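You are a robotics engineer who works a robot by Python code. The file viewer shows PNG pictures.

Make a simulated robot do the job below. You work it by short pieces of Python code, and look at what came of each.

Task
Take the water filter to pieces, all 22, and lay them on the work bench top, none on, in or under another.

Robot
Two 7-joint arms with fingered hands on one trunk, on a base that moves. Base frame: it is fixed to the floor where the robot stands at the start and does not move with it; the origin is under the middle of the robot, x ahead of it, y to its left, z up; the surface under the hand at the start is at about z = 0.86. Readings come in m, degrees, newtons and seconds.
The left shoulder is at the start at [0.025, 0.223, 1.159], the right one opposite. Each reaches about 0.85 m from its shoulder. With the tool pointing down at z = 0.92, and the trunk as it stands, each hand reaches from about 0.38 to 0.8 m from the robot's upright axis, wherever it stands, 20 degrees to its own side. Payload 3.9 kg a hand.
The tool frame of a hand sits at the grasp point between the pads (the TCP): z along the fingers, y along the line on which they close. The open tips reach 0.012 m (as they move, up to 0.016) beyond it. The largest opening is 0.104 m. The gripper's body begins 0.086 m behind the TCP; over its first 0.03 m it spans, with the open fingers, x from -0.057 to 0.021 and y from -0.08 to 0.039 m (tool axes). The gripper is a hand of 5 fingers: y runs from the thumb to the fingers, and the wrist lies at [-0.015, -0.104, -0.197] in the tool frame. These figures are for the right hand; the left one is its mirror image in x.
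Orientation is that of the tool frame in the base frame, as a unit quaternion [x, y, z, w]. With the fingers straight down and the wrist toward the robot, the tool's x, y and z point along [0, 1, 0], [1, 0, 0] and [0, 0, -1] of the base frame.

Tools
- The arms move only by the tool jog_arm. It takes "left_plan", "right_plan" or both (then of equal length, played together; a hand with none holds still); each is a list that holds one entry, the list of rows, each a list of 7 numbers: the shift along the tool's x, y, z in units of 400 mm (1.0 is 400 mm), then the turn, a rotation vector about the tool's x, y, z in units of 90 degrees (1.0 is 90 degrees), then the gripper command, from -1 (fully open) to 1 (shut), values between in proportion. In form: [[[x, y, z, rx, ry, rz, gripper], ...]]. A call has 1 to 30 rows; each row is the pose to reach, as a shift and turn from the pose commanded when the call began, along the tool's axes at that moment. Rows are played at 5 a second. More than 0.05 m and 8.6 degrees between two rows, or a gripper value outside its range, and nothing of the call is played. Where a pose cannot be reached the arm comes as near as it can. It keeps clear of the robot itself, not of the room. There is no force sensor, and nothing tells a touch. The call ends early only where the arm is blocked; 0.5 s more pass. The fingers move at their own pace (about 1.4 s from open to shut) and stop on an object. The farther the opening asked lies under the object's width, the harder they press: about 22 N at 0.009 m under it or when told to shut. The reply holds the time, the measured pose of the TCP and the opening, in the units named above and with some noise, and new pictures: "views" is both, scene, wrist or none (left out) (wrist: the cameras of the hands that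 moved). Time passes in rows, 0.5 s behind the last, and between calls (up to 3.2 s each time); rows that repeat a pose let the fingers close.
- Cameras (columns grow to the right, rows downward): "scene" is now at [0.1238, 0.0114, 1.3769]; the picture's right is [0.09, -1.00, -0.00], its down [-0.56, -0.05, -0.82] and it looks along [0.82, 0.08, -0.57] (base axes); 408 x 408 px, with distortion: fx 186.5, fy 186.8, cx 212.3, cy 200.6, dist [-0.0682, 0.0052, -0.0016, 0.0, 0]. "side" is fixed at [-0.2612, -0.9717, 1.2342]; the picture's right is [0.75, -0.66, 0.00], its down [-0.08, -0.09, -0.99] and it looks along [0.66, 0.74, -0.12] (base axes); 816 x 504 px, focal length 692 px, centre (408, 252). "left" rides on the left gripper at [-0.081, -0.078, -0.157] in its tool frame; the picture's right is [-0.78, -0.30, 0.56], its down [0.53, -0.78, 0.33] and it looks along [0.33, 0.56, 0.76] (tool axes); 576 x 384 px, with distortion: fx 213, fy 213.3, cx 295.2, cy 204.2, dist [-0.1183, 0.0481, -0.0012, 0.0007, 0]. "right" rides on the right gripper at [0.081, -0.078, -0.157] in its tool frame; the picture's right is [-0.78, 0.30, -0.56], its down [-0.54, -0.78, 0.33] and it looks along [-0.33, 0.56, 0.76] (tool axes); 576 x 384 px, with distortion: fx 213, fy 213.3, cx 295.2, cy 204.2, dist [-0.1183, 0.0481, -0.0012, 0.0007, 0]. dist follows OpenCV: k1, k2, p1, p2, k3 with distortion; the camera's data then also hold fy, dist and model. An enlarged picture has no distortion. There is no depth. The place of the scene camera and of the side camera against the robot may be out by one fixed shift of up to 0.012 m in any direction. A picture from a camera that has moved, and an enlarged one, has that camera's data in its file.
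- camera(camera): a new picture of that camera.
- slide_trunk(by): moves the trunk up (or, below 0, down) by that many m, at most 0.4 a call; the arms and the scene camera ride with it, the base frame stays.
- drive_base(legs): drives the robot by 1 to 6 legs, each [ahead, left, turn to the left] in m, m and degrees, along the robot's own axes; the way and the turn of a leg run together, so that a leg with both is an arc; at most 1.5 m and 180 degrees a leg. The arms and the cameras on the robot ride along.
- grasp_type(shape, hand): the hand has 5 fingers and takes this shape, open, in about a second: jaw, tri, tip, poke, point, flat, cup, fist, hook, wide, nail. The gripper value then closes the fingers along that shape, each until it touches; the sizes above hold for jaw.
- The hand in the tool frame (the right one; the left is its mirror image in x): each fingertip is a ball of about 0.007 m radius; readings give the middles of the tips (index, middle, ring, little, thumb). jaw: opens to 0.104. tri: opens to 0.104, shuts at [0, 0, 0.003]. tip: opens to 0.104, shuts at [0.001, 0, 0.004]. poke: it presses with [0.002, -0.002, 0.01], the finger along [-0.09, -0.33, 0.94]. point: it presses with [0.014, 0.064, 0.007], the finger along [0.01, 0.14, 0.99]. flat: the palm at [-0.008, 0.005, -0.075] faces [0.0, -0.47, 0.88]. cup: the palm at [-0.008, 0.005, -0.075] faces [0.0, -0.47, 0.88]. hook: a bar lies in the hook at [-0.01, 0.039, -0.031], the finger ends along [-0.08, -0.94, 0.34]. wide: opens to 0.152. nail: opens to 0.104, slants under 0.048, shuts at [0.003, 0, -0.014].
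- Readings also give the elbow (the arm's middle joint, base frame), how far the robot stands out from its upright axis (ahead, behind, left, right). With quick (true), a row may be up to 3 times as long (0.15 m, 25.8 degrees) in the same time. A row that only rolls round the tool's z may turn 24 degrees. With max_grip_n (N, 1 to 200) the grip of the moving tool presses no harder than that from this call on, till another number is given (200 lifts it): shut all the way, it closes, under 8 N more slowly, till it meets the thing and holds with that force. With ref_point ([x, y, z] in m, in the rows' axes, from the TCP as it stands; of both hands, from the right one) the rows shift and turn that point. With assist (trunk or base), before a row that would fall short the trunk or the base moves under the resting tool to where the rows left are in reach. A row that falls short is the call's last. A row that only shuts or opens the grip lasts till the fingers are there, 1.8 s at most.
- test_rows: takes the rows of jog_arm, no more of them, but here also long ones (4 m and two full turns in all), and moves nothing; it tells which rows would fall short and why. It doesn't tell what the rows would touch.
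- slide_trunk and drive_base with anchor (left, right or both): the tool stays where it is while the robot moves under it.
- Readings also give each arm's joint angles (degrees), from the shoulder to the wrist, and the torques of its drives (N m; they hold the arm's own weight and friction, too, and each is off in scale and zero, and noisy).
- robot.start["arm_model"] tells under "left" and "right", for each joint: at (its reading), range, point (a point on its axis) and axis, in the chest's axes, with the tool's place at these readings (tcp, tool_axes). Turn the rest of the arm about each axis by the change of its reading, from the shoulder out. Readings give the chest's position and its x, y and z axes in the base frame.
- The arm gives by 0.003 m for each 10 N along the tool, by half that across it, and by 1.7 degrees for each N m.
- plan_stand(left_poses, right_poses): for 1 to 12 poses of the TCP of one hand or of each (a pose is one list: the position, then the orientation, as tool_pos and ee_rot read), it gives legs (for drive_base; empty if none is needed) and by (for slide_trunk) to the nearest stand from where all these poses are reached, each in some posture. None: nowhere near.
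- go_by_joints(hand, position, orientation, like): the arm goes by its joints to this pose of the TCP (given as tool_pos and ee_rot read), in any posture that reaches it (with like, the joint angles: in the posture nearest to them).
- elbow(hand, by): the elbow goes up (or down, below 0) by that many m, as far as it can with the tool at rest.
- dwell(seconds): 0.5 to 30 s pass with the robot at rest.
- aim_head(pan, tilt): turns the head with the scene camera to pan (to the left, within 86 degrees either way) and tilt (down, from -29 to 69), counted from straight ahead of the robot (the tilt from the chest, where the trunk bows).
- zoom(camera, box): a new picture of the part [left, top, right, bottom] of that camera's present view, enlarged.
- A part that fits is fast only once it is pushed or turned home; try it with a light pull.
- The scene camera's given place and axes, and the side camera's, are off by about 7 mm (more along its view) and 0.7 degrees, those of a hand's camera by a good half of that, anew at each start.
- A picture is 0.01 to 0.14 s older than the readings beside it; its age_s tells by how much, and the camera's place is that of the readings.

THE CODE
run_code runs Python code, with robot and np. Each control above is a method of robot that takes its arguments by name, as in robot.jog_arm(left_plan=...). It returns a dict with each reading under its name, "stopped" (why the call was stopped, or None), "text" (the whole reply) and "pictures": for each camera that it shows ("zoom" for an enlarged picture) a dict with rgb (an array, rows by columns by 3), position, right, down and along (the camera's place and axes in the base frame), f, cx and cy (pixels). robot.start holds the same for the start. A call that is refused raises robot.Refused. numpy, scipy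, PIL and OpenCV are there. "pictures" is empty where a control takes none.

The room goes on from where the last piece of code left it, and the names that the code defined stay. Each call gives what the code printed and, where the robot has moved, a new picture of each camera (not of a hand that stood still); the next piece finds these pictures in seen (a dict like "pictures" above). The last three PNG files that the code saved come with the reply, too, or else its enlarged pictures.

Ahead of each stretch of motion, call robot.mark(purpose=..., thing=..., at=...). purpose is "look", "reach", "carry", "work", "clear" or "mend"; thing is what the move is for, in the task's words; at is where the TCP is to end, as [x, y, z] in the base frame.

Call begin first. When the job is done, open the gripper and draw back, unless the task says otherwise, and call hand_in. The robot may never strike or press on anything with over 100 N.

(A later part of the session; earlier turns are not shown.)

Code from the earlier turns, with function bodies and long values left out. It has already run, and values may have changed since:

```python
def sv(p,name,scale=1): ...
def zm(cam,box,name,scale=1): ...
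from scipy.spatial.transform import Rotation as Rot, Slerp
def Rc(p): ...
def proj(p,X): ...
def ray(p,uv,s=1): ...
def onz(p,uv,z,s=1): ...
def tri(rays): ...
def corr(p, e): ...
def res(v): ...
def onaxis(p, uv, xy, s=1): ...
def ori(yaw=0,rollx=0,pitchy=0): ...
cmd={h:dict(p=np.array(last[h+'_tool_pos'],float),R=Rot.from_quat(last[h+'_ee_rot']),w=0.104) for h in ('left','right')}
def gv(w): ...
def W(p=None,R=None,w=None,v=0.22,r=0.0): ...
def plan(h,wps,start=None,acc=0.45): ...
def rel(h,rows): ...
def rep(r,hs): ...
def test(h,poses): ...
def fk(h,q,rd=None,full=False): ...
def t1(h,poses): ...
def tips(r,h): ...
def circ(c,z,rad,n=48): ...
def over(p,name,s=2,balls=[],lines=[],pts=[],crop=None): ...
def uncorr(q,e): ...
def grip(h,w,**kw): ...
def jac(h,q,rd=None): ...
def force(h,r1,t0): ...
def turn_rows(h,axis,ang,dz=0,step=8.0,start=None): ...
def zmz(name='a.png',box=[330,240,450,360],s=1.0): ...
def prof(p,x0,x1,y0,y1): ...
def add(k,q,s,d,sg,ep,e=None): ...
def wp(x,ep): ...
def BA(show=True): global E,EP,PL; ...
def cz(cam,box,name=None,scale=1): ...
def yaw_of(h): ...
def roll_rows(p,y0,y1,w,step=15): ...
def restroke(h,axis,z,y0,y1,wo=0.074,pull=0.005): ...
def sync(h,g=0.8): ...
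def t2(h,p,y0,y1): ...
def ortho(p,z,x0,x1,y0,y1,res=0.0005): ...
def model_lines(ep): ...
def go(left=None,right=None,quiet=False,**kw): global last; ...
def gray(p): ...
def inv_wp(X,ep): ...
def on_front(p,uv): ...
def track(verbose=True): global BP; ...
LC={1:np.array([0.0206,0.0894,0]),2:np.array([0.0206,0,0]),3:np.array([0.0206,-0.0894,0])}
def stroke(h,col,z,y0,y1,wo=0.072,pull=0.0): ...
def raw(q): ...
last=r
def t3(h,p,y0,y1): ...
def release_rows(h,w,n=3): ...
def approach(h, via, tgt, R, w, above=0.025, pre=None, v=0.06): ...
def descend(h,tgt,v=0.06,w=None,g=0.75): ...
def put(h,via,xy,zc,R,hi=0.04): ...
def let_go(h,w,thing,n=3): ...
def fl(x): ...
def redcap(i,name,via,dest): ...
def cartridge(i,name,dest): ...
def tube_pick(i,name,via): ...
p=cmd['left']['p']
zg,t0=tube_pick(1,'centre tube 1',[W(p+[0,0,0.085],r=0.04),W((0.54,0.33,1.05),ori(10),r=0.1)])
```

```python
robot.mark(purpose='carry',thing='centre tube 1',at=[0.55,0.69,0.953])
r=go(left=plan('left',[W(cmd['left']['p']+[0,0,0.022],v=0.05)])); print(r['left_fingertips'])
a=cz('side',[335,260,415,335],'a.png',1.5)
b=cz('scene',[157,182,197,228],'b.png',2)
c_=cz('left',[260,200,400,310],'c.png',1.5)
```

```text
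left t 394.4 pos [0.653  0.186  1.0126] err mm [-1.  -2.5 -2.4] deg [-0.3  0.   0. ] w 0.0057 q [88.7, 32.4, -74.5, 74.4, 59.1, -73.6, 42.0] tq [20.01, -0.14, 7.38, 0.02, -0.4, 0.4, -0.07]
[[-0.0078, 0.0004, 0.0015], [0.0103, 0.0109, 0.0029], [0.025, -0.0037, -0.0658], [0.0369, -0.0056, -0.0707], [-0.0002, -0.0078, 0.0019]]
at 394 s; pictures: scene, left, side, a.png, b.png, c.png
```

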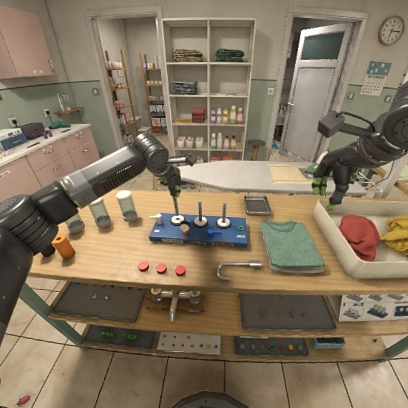

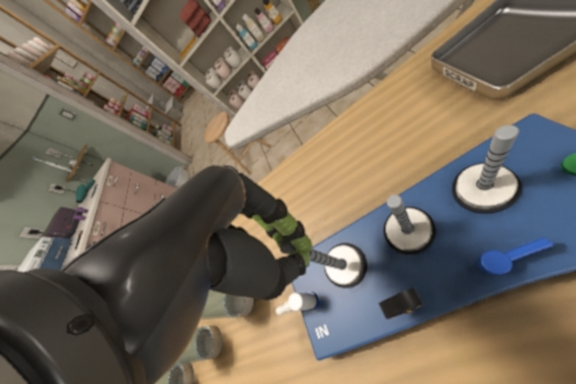

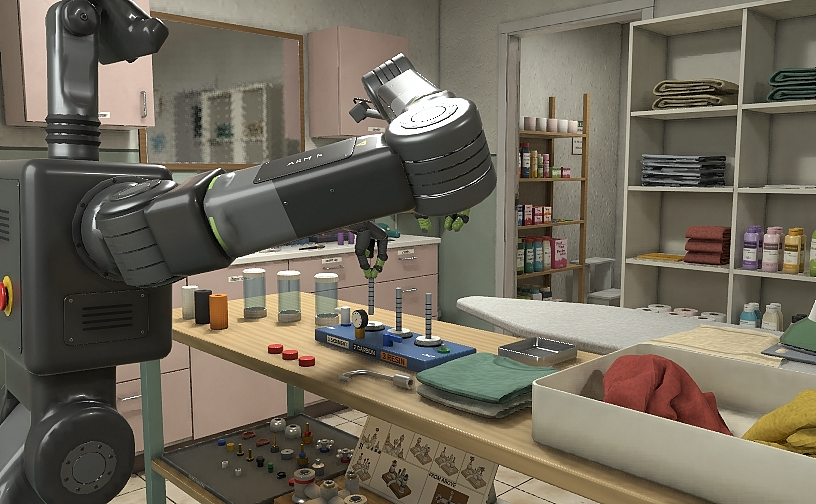

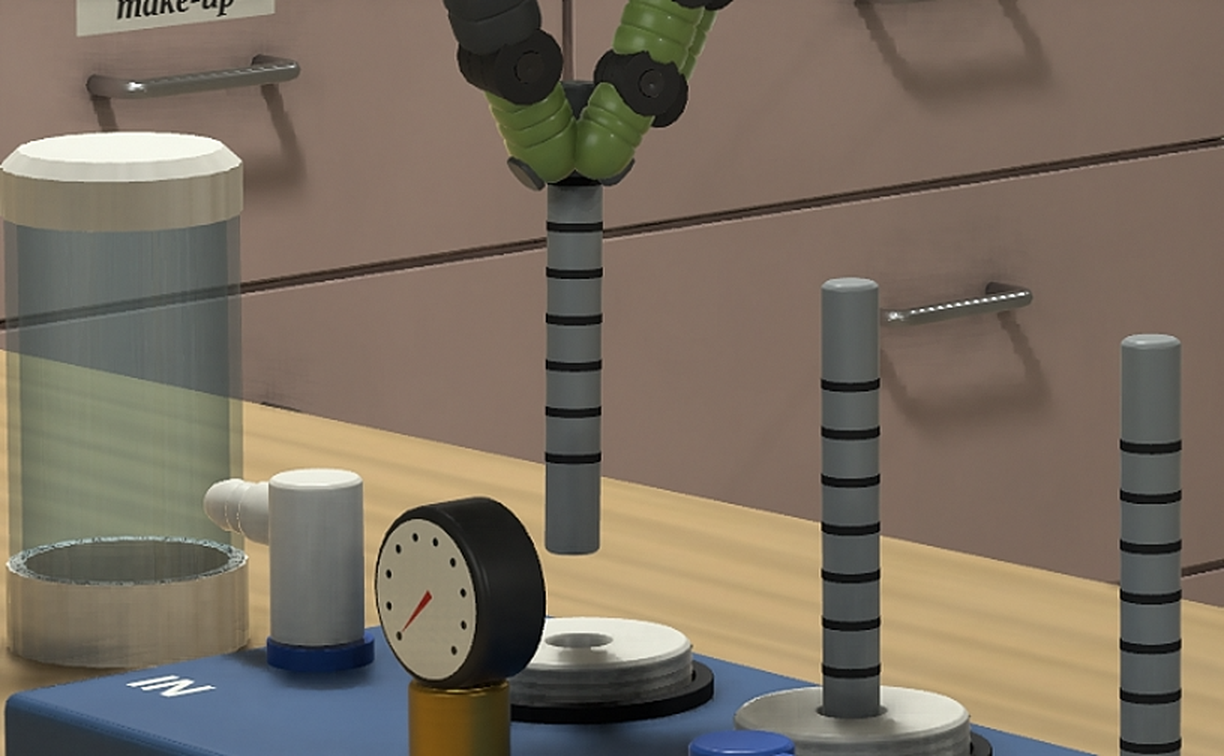

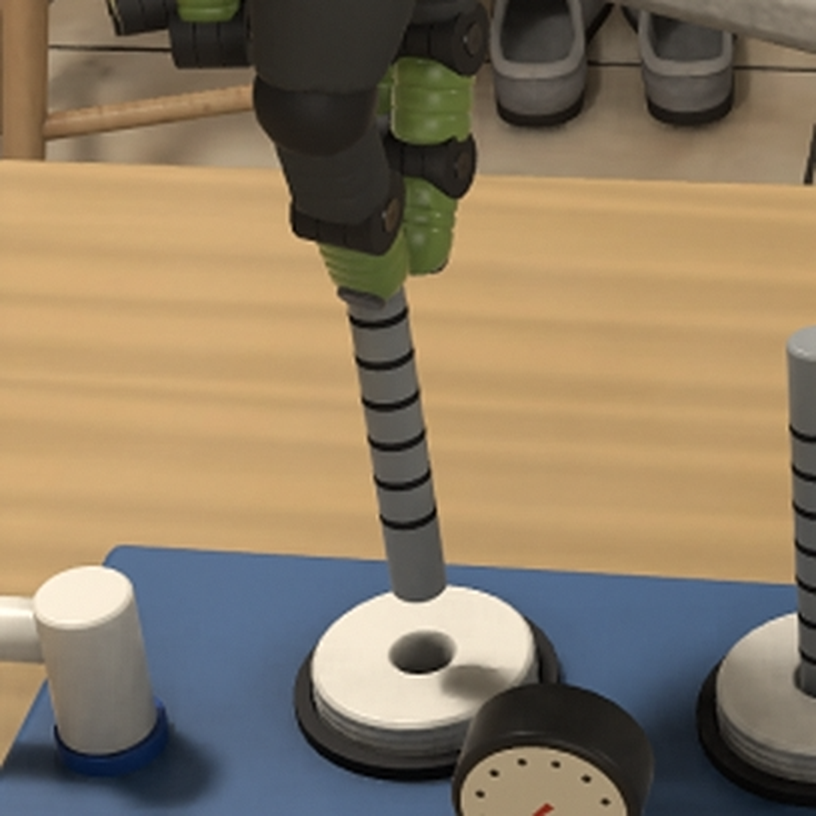

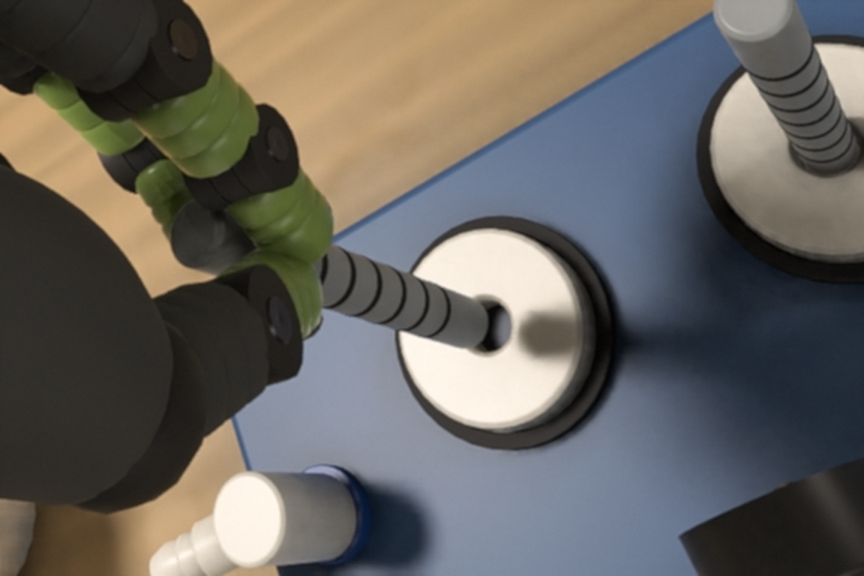

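```python
bt=tri([ray(a,(572,549),1.5),ray(b,(419,585),2)]); tp=tri([ray(a,(575,222),1.5),ray(b,(378,308),2)]); print(bt,tp)
d=tp[0]-bt[0]; print('lean deg',np.degrees(d[:2]/d[2]),'off',last['left_tool_pos'][2]-bt[0][2], zg-0.892)
print(t1('left',[((0.54,0.36,1.06),ori(12)),((0.535,0.6,1.06),ori(28)),((0.555,0.69,1.02),ori(35)),((0.555,0.69,0.95),ori(35))]))
```

```text
(array([0.6513, 0.1871, 0.925 ]), [0.2, 0.2]) (array([0.6539, 0.1892, 0.9954]), [0.0, 0.0])
lean deg [2.1235 1.7008] off 0.08761138724370565 0.09119999999999995
every row is in reach
at 394 s; pictures: scene, side
```

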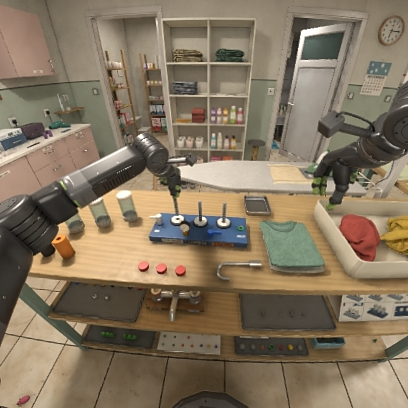

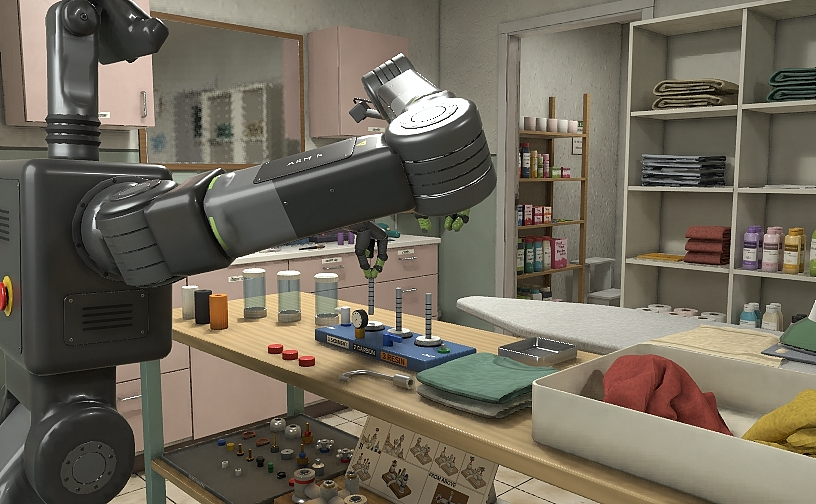

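```python
Rp=ori(35,1.7,-2.1); T1=(0.575,0.695)
s=t1('left',[((0.54,0.36,1.06),ori(12)),((0.535,0.6,1.06),ori(28)),((*T1,1.02),Rp),((*T1,0.948),Rp)]); print(s)
assert 'every row' in s
robot.mark(purpose='carry',thing='centre tube 1',at=[*T1,0.949])
p=cmd['left']['p']
r=go(left=plan('left',[W(p+[-0.005,0.005,0.05],r=0.03),W((0.54,0.36,1.065),ori(12),r=0.08),W((0.53,0.64,1.06),ori(30,1.7,-2.1),r=0.04),W((*T1,1.01),Rp,r=0.02),W((*T1,0.953),v=0.08)])); tf=r['left_joint torques']
a=cz('side',[205,265,265,325],'a.png',1.5)
b=cz('scene',[20,175,80,240],'b.png',2)
c_=cz('left',[260,200,400,310],'c.png',1.5)
```

```text
every row is in reach
left t 398.9 pos [0.5756 0.6952 0.9509] err mm [ 0.6  0.2 -2.1] deg [-0.2  0.4  0.3] w 0.0036 q [81.7, 56.7, -66.8, 31.9, 66.4, -54.3, 10.8] tq [14.55, 2.49, 3.95, 0.8, -0.08, 0.49, -0.06]
at 399 s; pictures: scene, left, side, a.png, b.png, c.png
```

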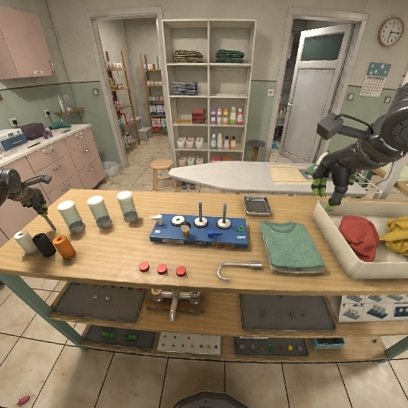

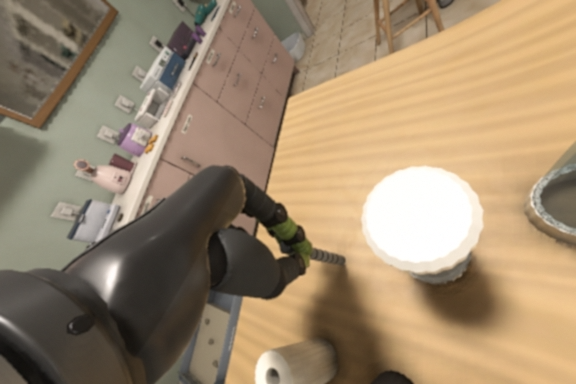

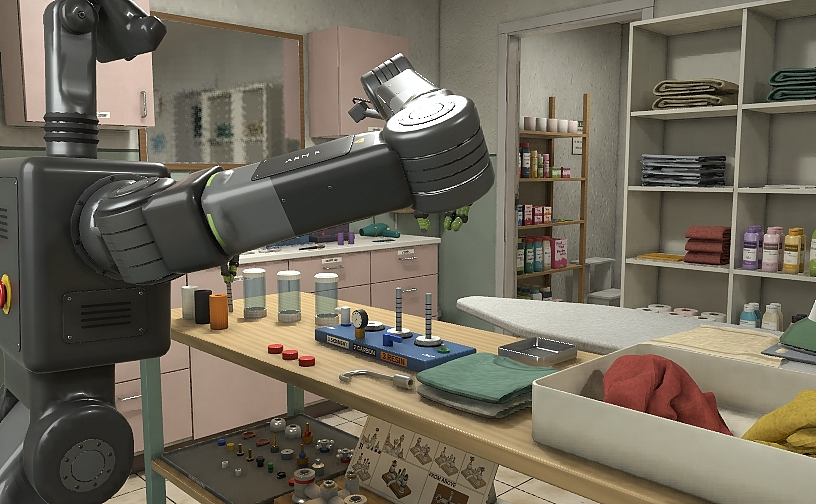

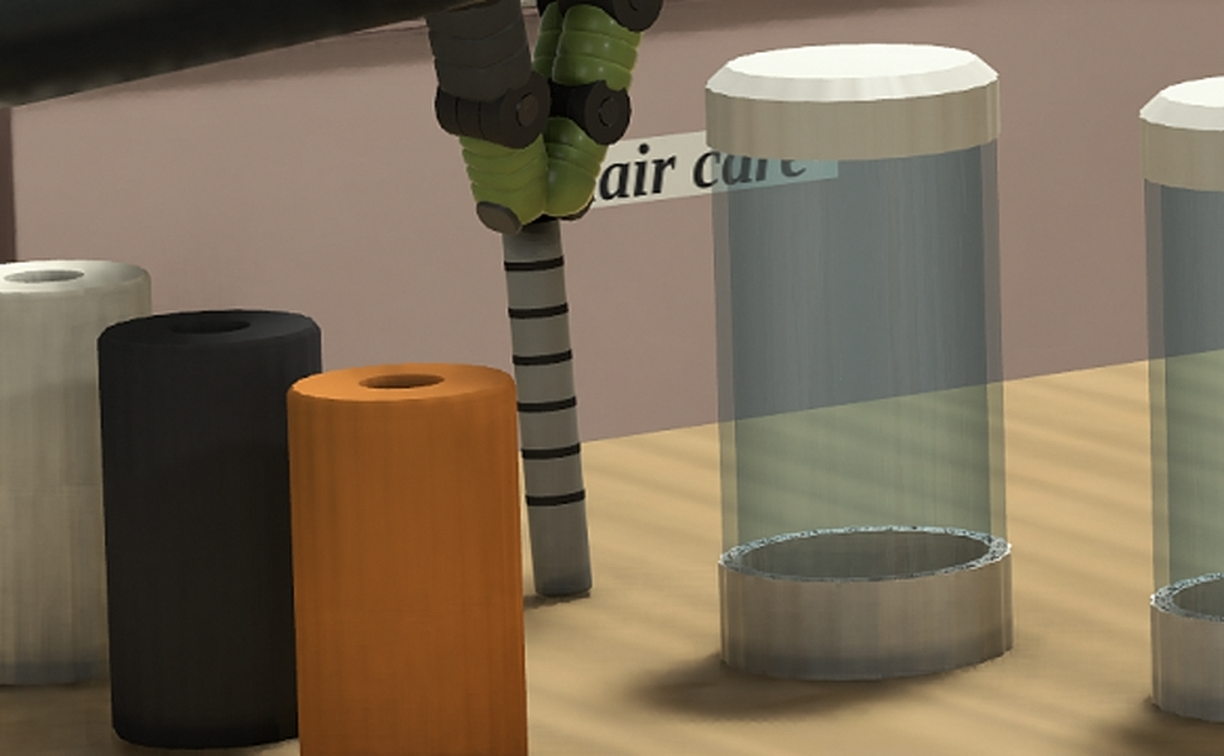

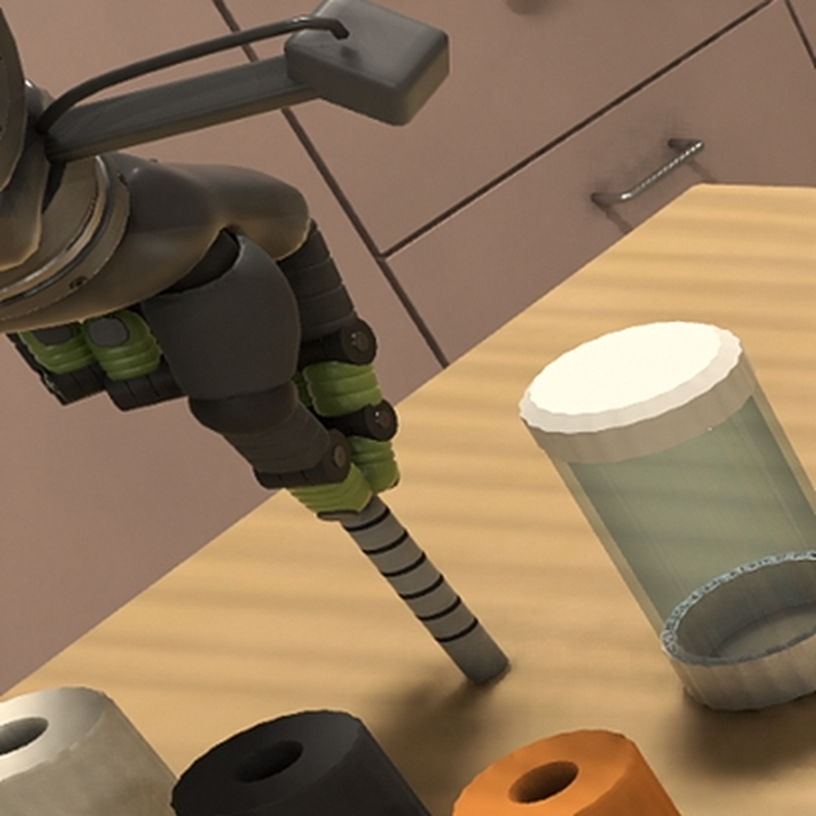

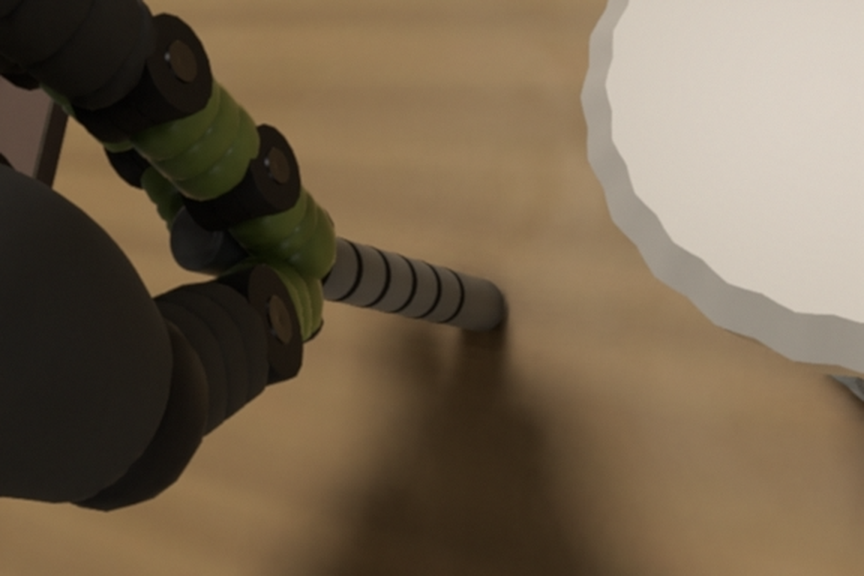

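```python
def axis3(views):
    # views: (picture, scale, uv_top, uv_bottom) on the rod's centre line
    N=[]
    for p,s,u1,u2 in views:
        o,d1=ray(p,u1,s);_,d2=ray(p,u2,s); n=np.cross(d1,d2); N.append(n/np.linalg.norm(n))
    N=np.array(N); sol=np.linalg.lstsq(N[:,:2],-N[:,2],rcond=None)[0]
    return np.degrees(sol),np.degrees(N[:,:2]@sol+N[:,2])
V=[(a,1.5,(533.5,258),(563.5,590)),(b,2,(362,512),(489,667)),(c_,1.5,(340,269),(480,305))]
print(axis3(V),axis3(V[:2]),axis3([V[0],V[2]]))
print(tri([ray(p,u2,s) for p,s,u1,u2 in V]))
print('housing ref',axis3([(a,1.5,(853,90),(866,655)),(b,2,(634,385),(770,660))]))
print(last['left_fingertips'])
```

```text
(array([-1.7366,  4.4156]), array([-0.0069,  0.0055,  0.0015])) (array([-1.796 ,  4.3103]), array([0., 0.])) (array([-1.7333,  4.4379]), array([-0., -0.]))
(array([0.5784, 0.6943, 0.8635]), [1.1, 0.2, 1.3])
housing ref (array([-5.2853, -9.5134]), array([-0., -0.]))
[[-0.0069, -0.0035, 0.002], [0.0072, 0.0109, 0.0035], [0.025, -0.0037, -0.0658], [0.0369, -0.0056, -0.0707], [0.0004, -0.0091, 0.0024]]
at 399 s; pictures: none, as the robot has not moved
```

```python
def upright(h,lean,Lrod=0.089,dz=0.0,n=3):
    c=cmd[h]; B=c['p']-Lrod*np.array([np.radians(lean[0]),np.radians(lean[1]),1.0]); rows=[]
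    for k in range(1,n+1):
        Q=Rot.from_rotvec(np.radians([lean[1],-lean[0],0])*k/n); rows.append((B+Q.apply(c['p']-B)+[0,0,dz*max(0,k-1)/(n-1)],Q*c['R'],c['w']))
    return go(**{h:rows})
r=upright('left',(-1.74,4.4),dz=-0.0022); print(force('left',r,tf),r['left_fingertips'])
a=cz('side',[205,265,265,325],'a.png',1.5)
b=cz('scene',[20,175,80,240],'b.png',2)
c_=cz('left',[260,200,400,310],'c.png',1.5)
```

```text
left t 399.9 pos [0.5786 0.6881 0.9505] err mm [ 0.9 -0.  -0.6] deg [-0.3  0.   0.1] w 0.0026 q [81.0, 57.9, -69.5, 38.3, 60.7, -54.5, 17.4] tq [12.63, 3.03, 3.61, 0.83, -0.14, 0.11, 0.08]
[-0.6  0.1 -2.1] [[-0.0077, -0.003, 0.0019], [0.0089, 0.0108, 0.0027], [0.025, -0.0037, -0.0658], [0.0369, -0.0056, -0.0707], [0.0, -0.0081, 0.0022]]
at 400 s; pictures: scene, left, side, a.png, b.png, c.png
```

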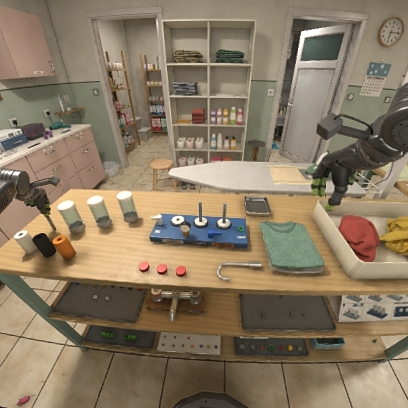

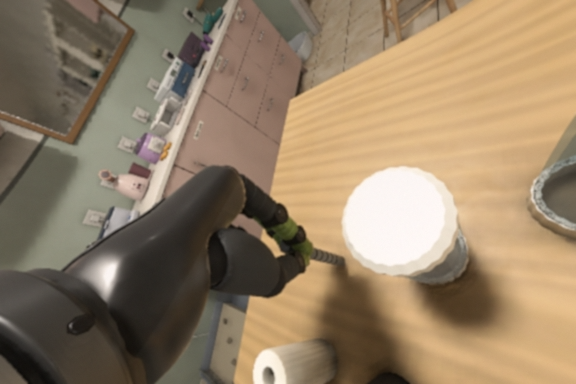

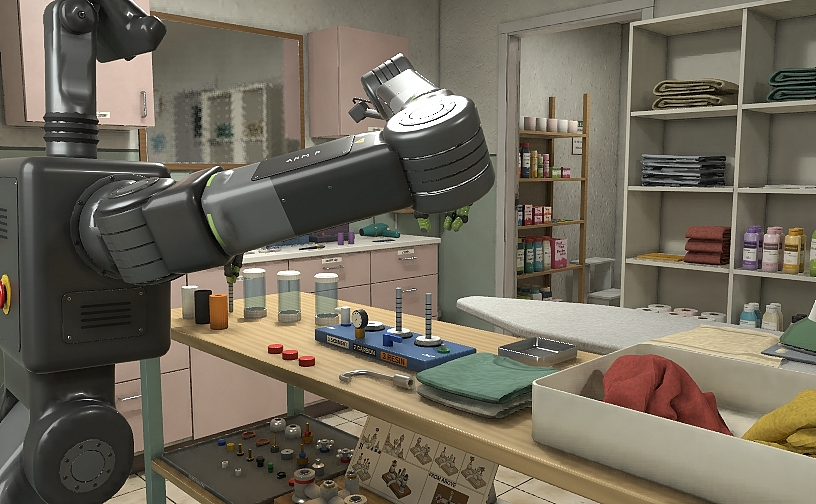

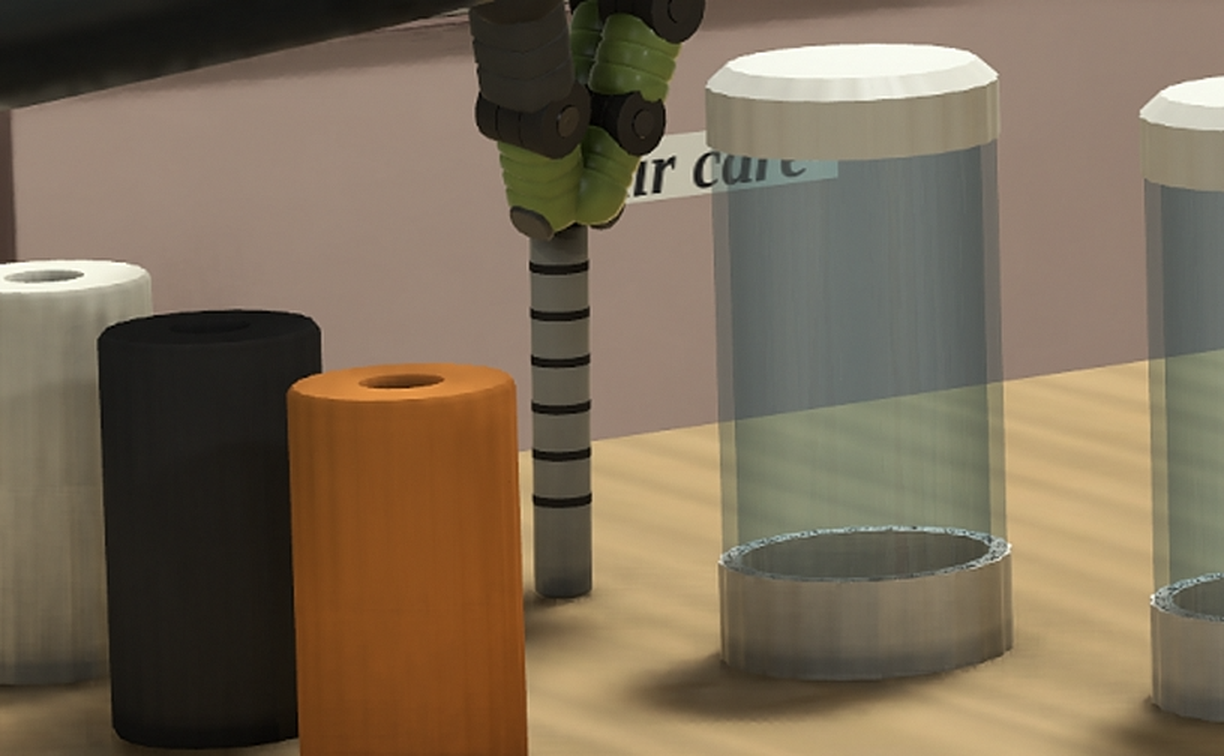

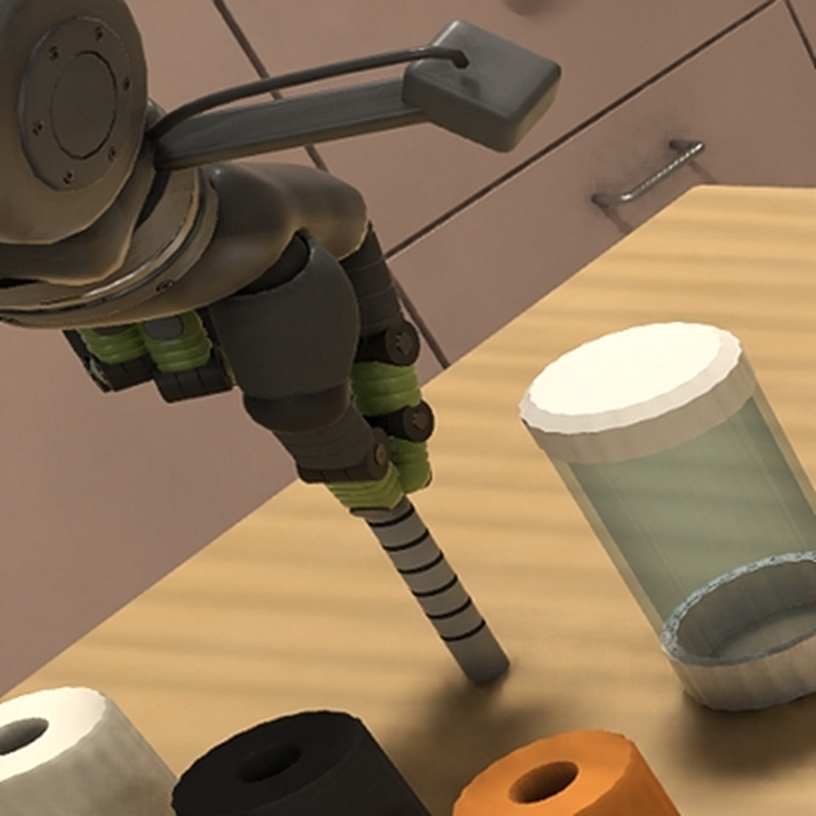

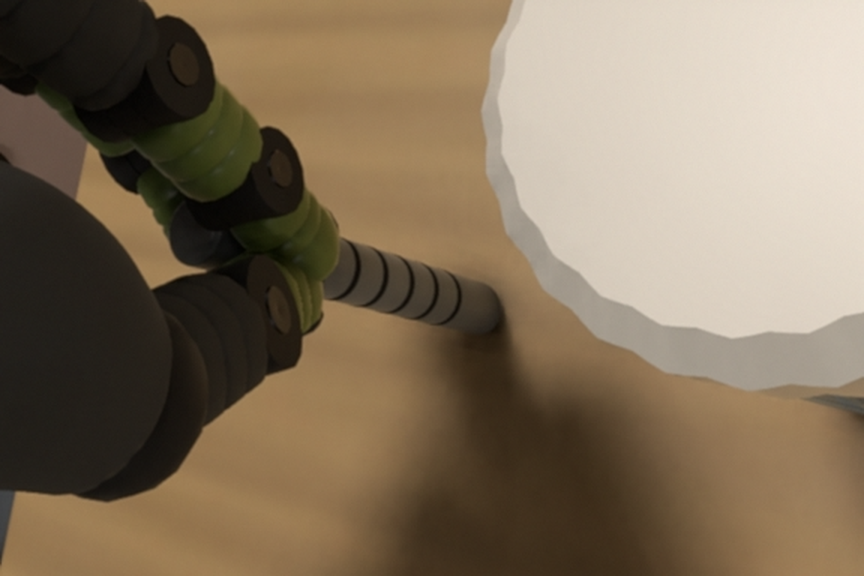

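```python
V=[(a,1.5,(559,262),(563.5,590)),(b,2,(389,512),(489,667)),(c_,1.5,(340,269),(476,307))]; print(axis3(V))
def slow_open(h,ws,thing):
    c=cmd[h]; robot.mark(purpose='clear',thing=thing,at=fl(c['p']+[0,0,0.05]))
    return go(**{h:[(c['p'],c['R'],w) for w in ws]})
r=slow_open('left',[0.005,0.009,0.013,0.017,0.022,0.028,0.036],'centre tube 1'); print(r['left_fingertips'])
a=cz('side',[205,265,265,325],'a.png',1)
```

```text
(array([ 0.2227, -0.9272]), array([ 0.0415, -0.0311, -0.0116]))
left t 404.3 pos [0.5777 0.6863 0.9491] err mm [-0.  -1.8 -2. ] deg [-0.2  0.1  0.1] w 0.0325 q [80.7, 58.3, -69.5, 39.4, 60.5, -54.7, 18.2] tq [14.63, 3.59, 4.84, 1.19, -0.36, 0.55, 0.03]
[[-0.0089, 0.0255, 0.0049], [0.0093, 0.0246, 0.0039], [0.0257, -0.0062, -0.0555], [0.0367, -0.0078, -0.0622], [-0.0001, -0.026, 0.0037]]
at 404 s; pictures: scene, left, side, a.png
```

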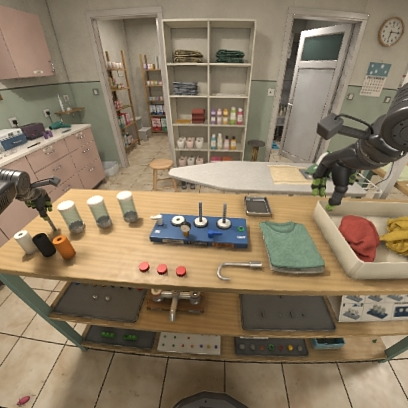

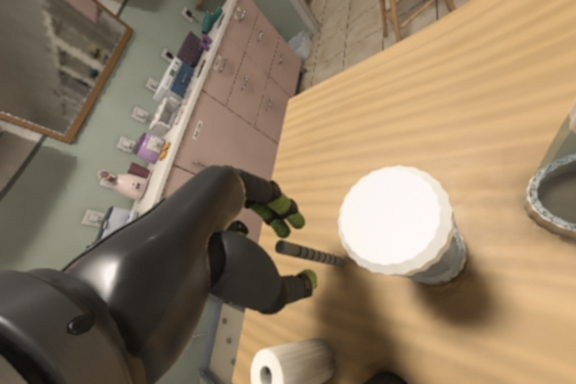

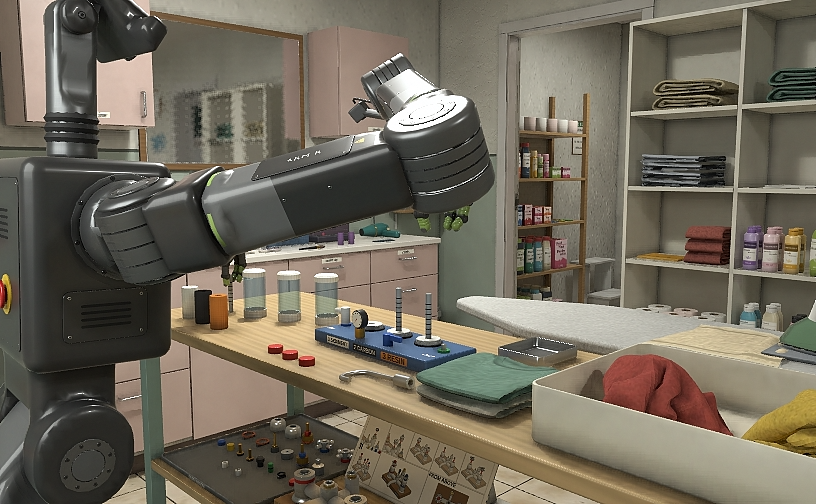

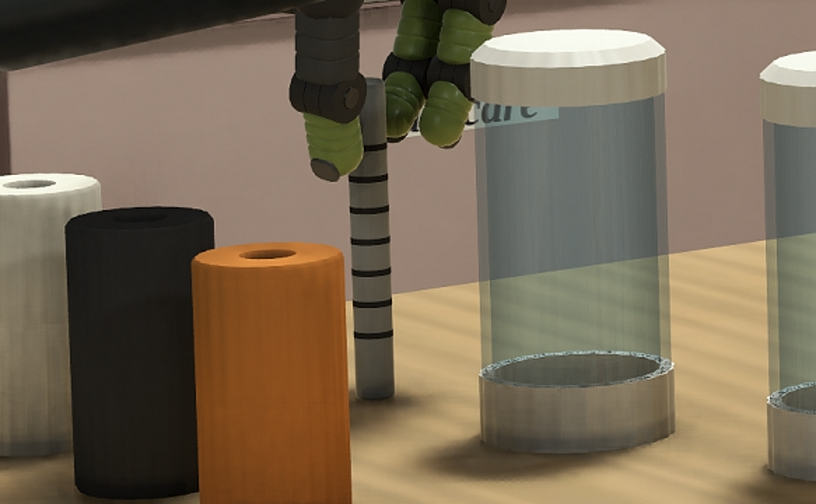

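```python
def tube_pick(i,name,via):
    a=wp(LC[i],track())[:2]+[0.001,0.0003]
    robot.mark(purpose='reach',thing=name,at=fl([*a,0.984]))
    approach('left',via,(*a,0.984),ori(0),0.036,above=0.032)
    r=descend('left',(*a,0.984))
    e=np.array(r['left_tool_pos'])[:2]-a; c=cmd['left']; p=c['p']-np.r_[0.8*e,0]*(np.abs(e).max()>0.001)
    r=go(left=[(p,c['R'],0.024),(p,c['R'],0.016),(p,c['R'],0.003)],max_grip_n=14); print(r['left_fingertips']); zg=r['left_tool_pos'][2]; t0=r['left_joint torques']
    robot.mark(purpose='carry',thing=name,at=fl([*a,1.015]))
    r=go(left=plan('left',[W(p+[0,0,0.01],v=0.025),W(p+[0,0,0.03],v=0.05)])); print(force('left',r,t0),r['left_fingertips'])
    return zg,t0
p=cmd['left']['p']
zg,t0=tube_pick(2,'centre tube 2',[W(p+[0,0,0.035],v=0.1,r=0.01),W(p+[-0.01,-0.005,0.085],r=0.03),W((0.56,0.36,1.055),ori(10),r=0.1)])
a=cz('side',[360,262,440,337],'a.png',1.5)
b=cz('scene',[180,184,220,230],'b.png',2)
c_=cz('left',[260,200,400,310],'c.png',1.5)
```

```text
base [0.6333 0.099  0.0047] n 8 rms 0.05
left t 409.3 pos [0.6535 0.0998 1.0143] err mm [-1.1  0.4 -1.7] deg [-0.2  0.3 -0.1] w 0.0325 q [90.6, 21.4, -77.4, 70.4, 57.0, -75.7, 49.2] tq [19.6, 0.35, 7.31, 0.94, -0.52, 0.48, -0.05]
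left t 410.4 pos [0.6553 0.0974 0.9828] err mm [ 0.7 -2.  -1.2] deg [-0.2  0.3 -0.1] w 0.0325 q [87.6, 21.4, -78.1, 70.4, 54.7, -73.2, 50.2] tq [19.49, 0.78, 7.12, 0.58, -0.65, 0.45, 0.01]
left t 412.7 pos [0.655  0.0989 0.9834] err mm [ 0.9 -2.  -0.6] deg [-0.2  0.3 -0.1] w 0.0101 q [87.5, 21.6, -78.1, 70.6, 54.7, -73.2, 50.2] tq [20.25, 0.4, 6.94, 0.62, -0.48, 0.38, -0.01]
[[-0.0089, 0.0094, 0.0029], [0.0093, 0.0111, 0.0029], [0.0247, -0.0064, -0.0611], [0.0356, -0.0062, -0.0663], [-0.0016, -0.0068, 0.0007]]
left t 414.2 pos [0.6534 0.0986 1.0149] err mm [-0.7 -2.3  0.9] deg [-0.2  0.3 -0.1] w 0.0101 q [90.1, 21.2, -76.4, 70.3, 56.3, -76.1, 48.8] tq [20.69, 0.59, 6.83, 0.73, -0.43, 0.35, 0.04]
[-0.4 -0.   0.3] [[-0.0077, 0.009, 0.0031], [0.0093, 0.0111, 0.0029], [0.0244, -0.0055, -0.0651], [0.0376, -0.005, -0.07], [-0.0016, -0.0068, 0.0007]]
at 414 s; pictures: scene, left, side, a.png, b.png, c.png
```

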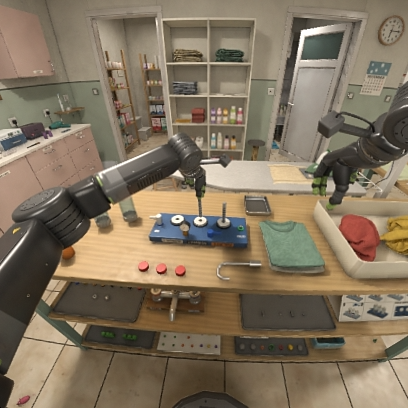

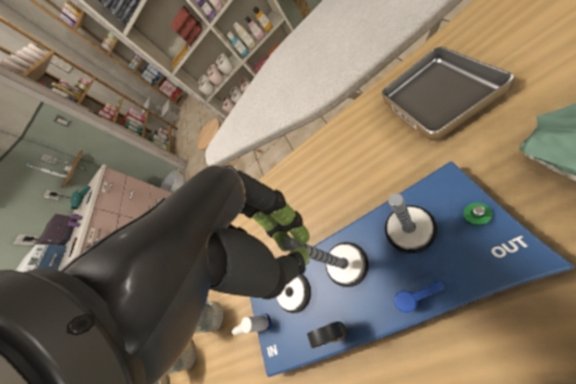

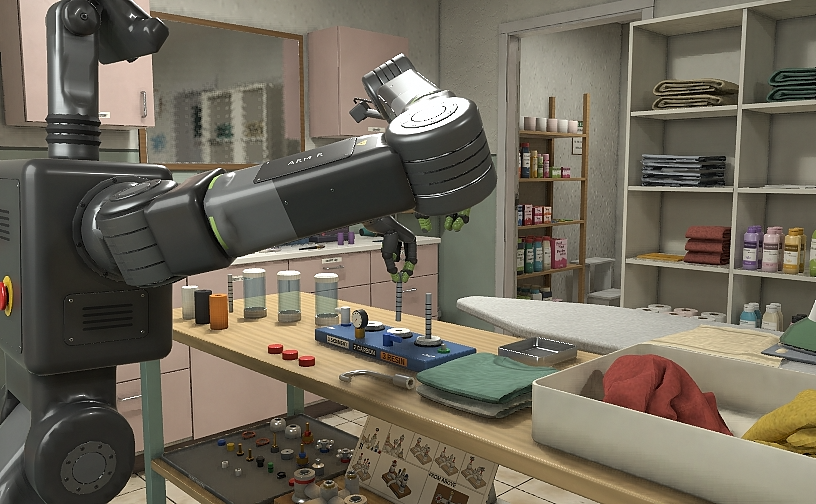

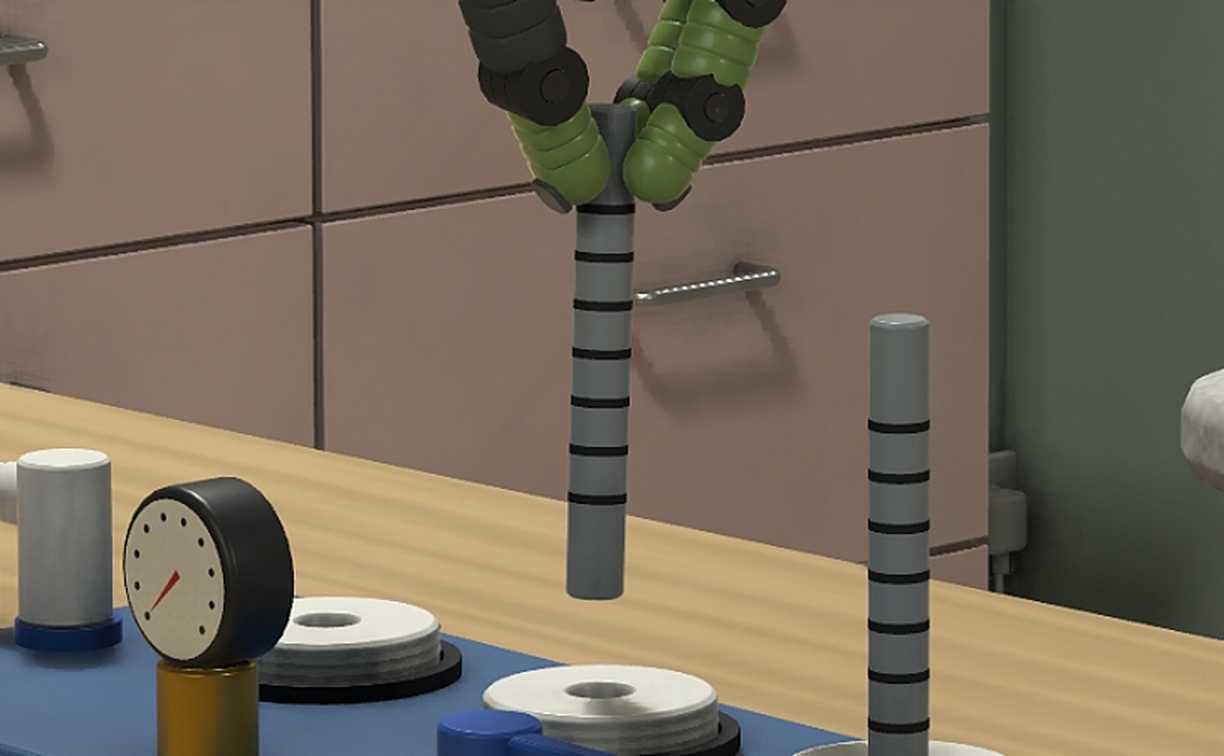

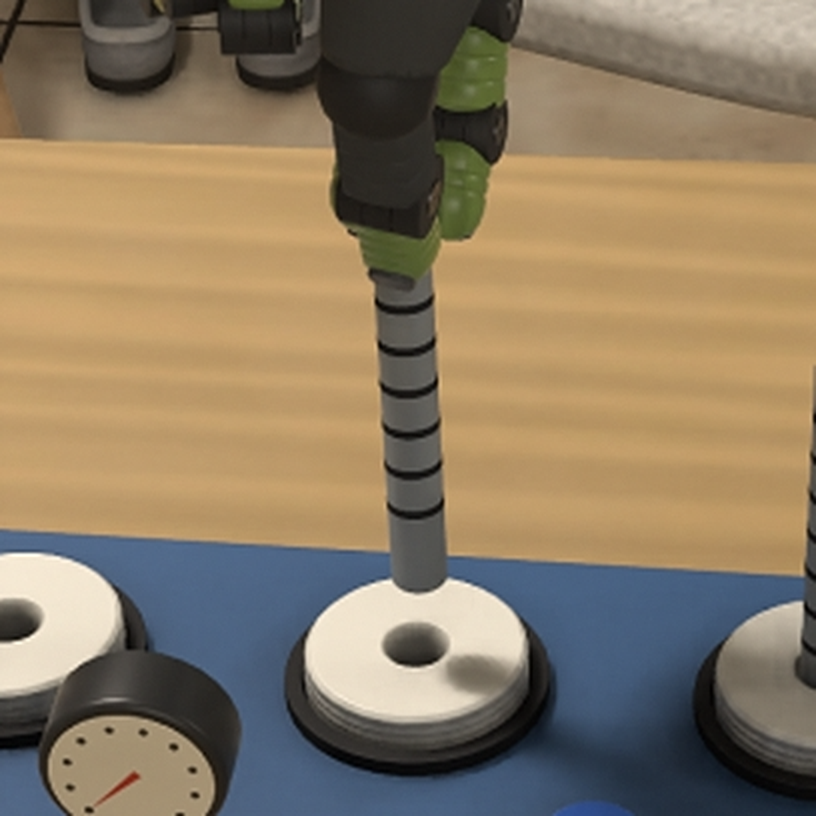

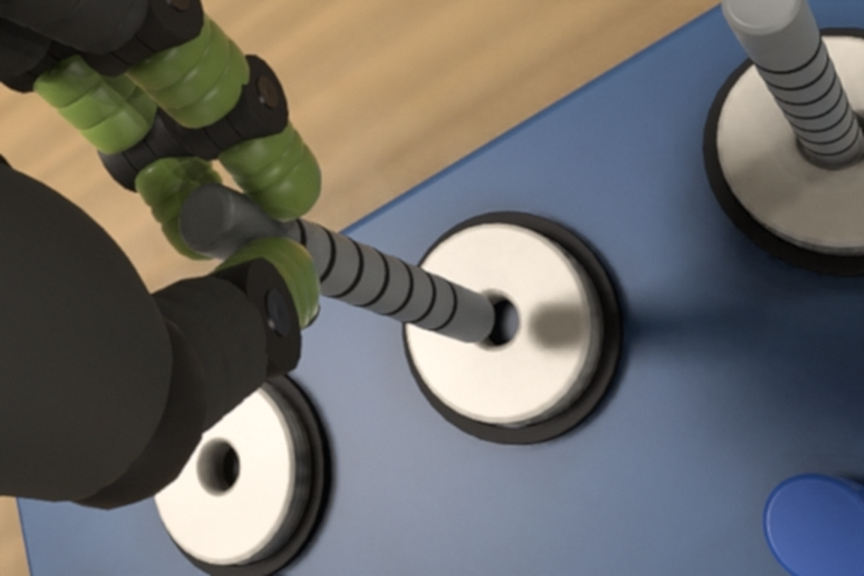

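```python
V=[(a,1.5,(608,150),(595,594)),(b,2,(404,290),(420,575)),(c_,1.5,(207,220),(468,315))]; ln,rs=axis3(V); print(ln,rs)
bt=tri([ray(p,u2,s) for p,s,u1,u2 in V[:2]]); print(bt,last['left_tool_pos'][2]-bt[0][2])
T2=(0.555,0.53); Rp=ori(22,ln[1],-ln[0])
robot.mark(purpose='carry',thing='centre tube 2',at=[*T2,0.951])
p=cmd['left']['p']
r=go(left=plan('left',[W(p+[-0.005,0.005,0.055],r=0.03),W((0.555,0.34,1.06),ori(12),r=0.08),W((*T2,1.02),Rp,r=0.03),W((*T2,0.962),v=0.09),W((*T2,0.953),v=0.03)])); tf=r['left_joint torques']
a=cz('side',[220,270,285,335],'a.png',1.5)
b=cz('scene',[50,185,110,250],'b.png',2)
c_=cz('left',[260,200,400,310],'c.png',1.5)
```

```text
[3.1741 1.4829] [ 0.153   0.016  -0.1657]
(array([0.6524, 0.0976, 0.9251]), [0.2, 0.2]) 0.08978574242628956
left t 418.9 pos [0.5529 0.5272 0.9512] err mm [-2.1 -2.8 -1.8] deg [-0.2  0.1  0.1] w 0.0098 q [77.6, 71.5, -73.9, 82.6, 60.2, -58.9, 38.8] tq [13.25, 3.26, 7.91, 0.23, -0.42, 0.45, 0.01]
at 419 s; pictures: scene, left, side, a.png, b.png, c.png
```

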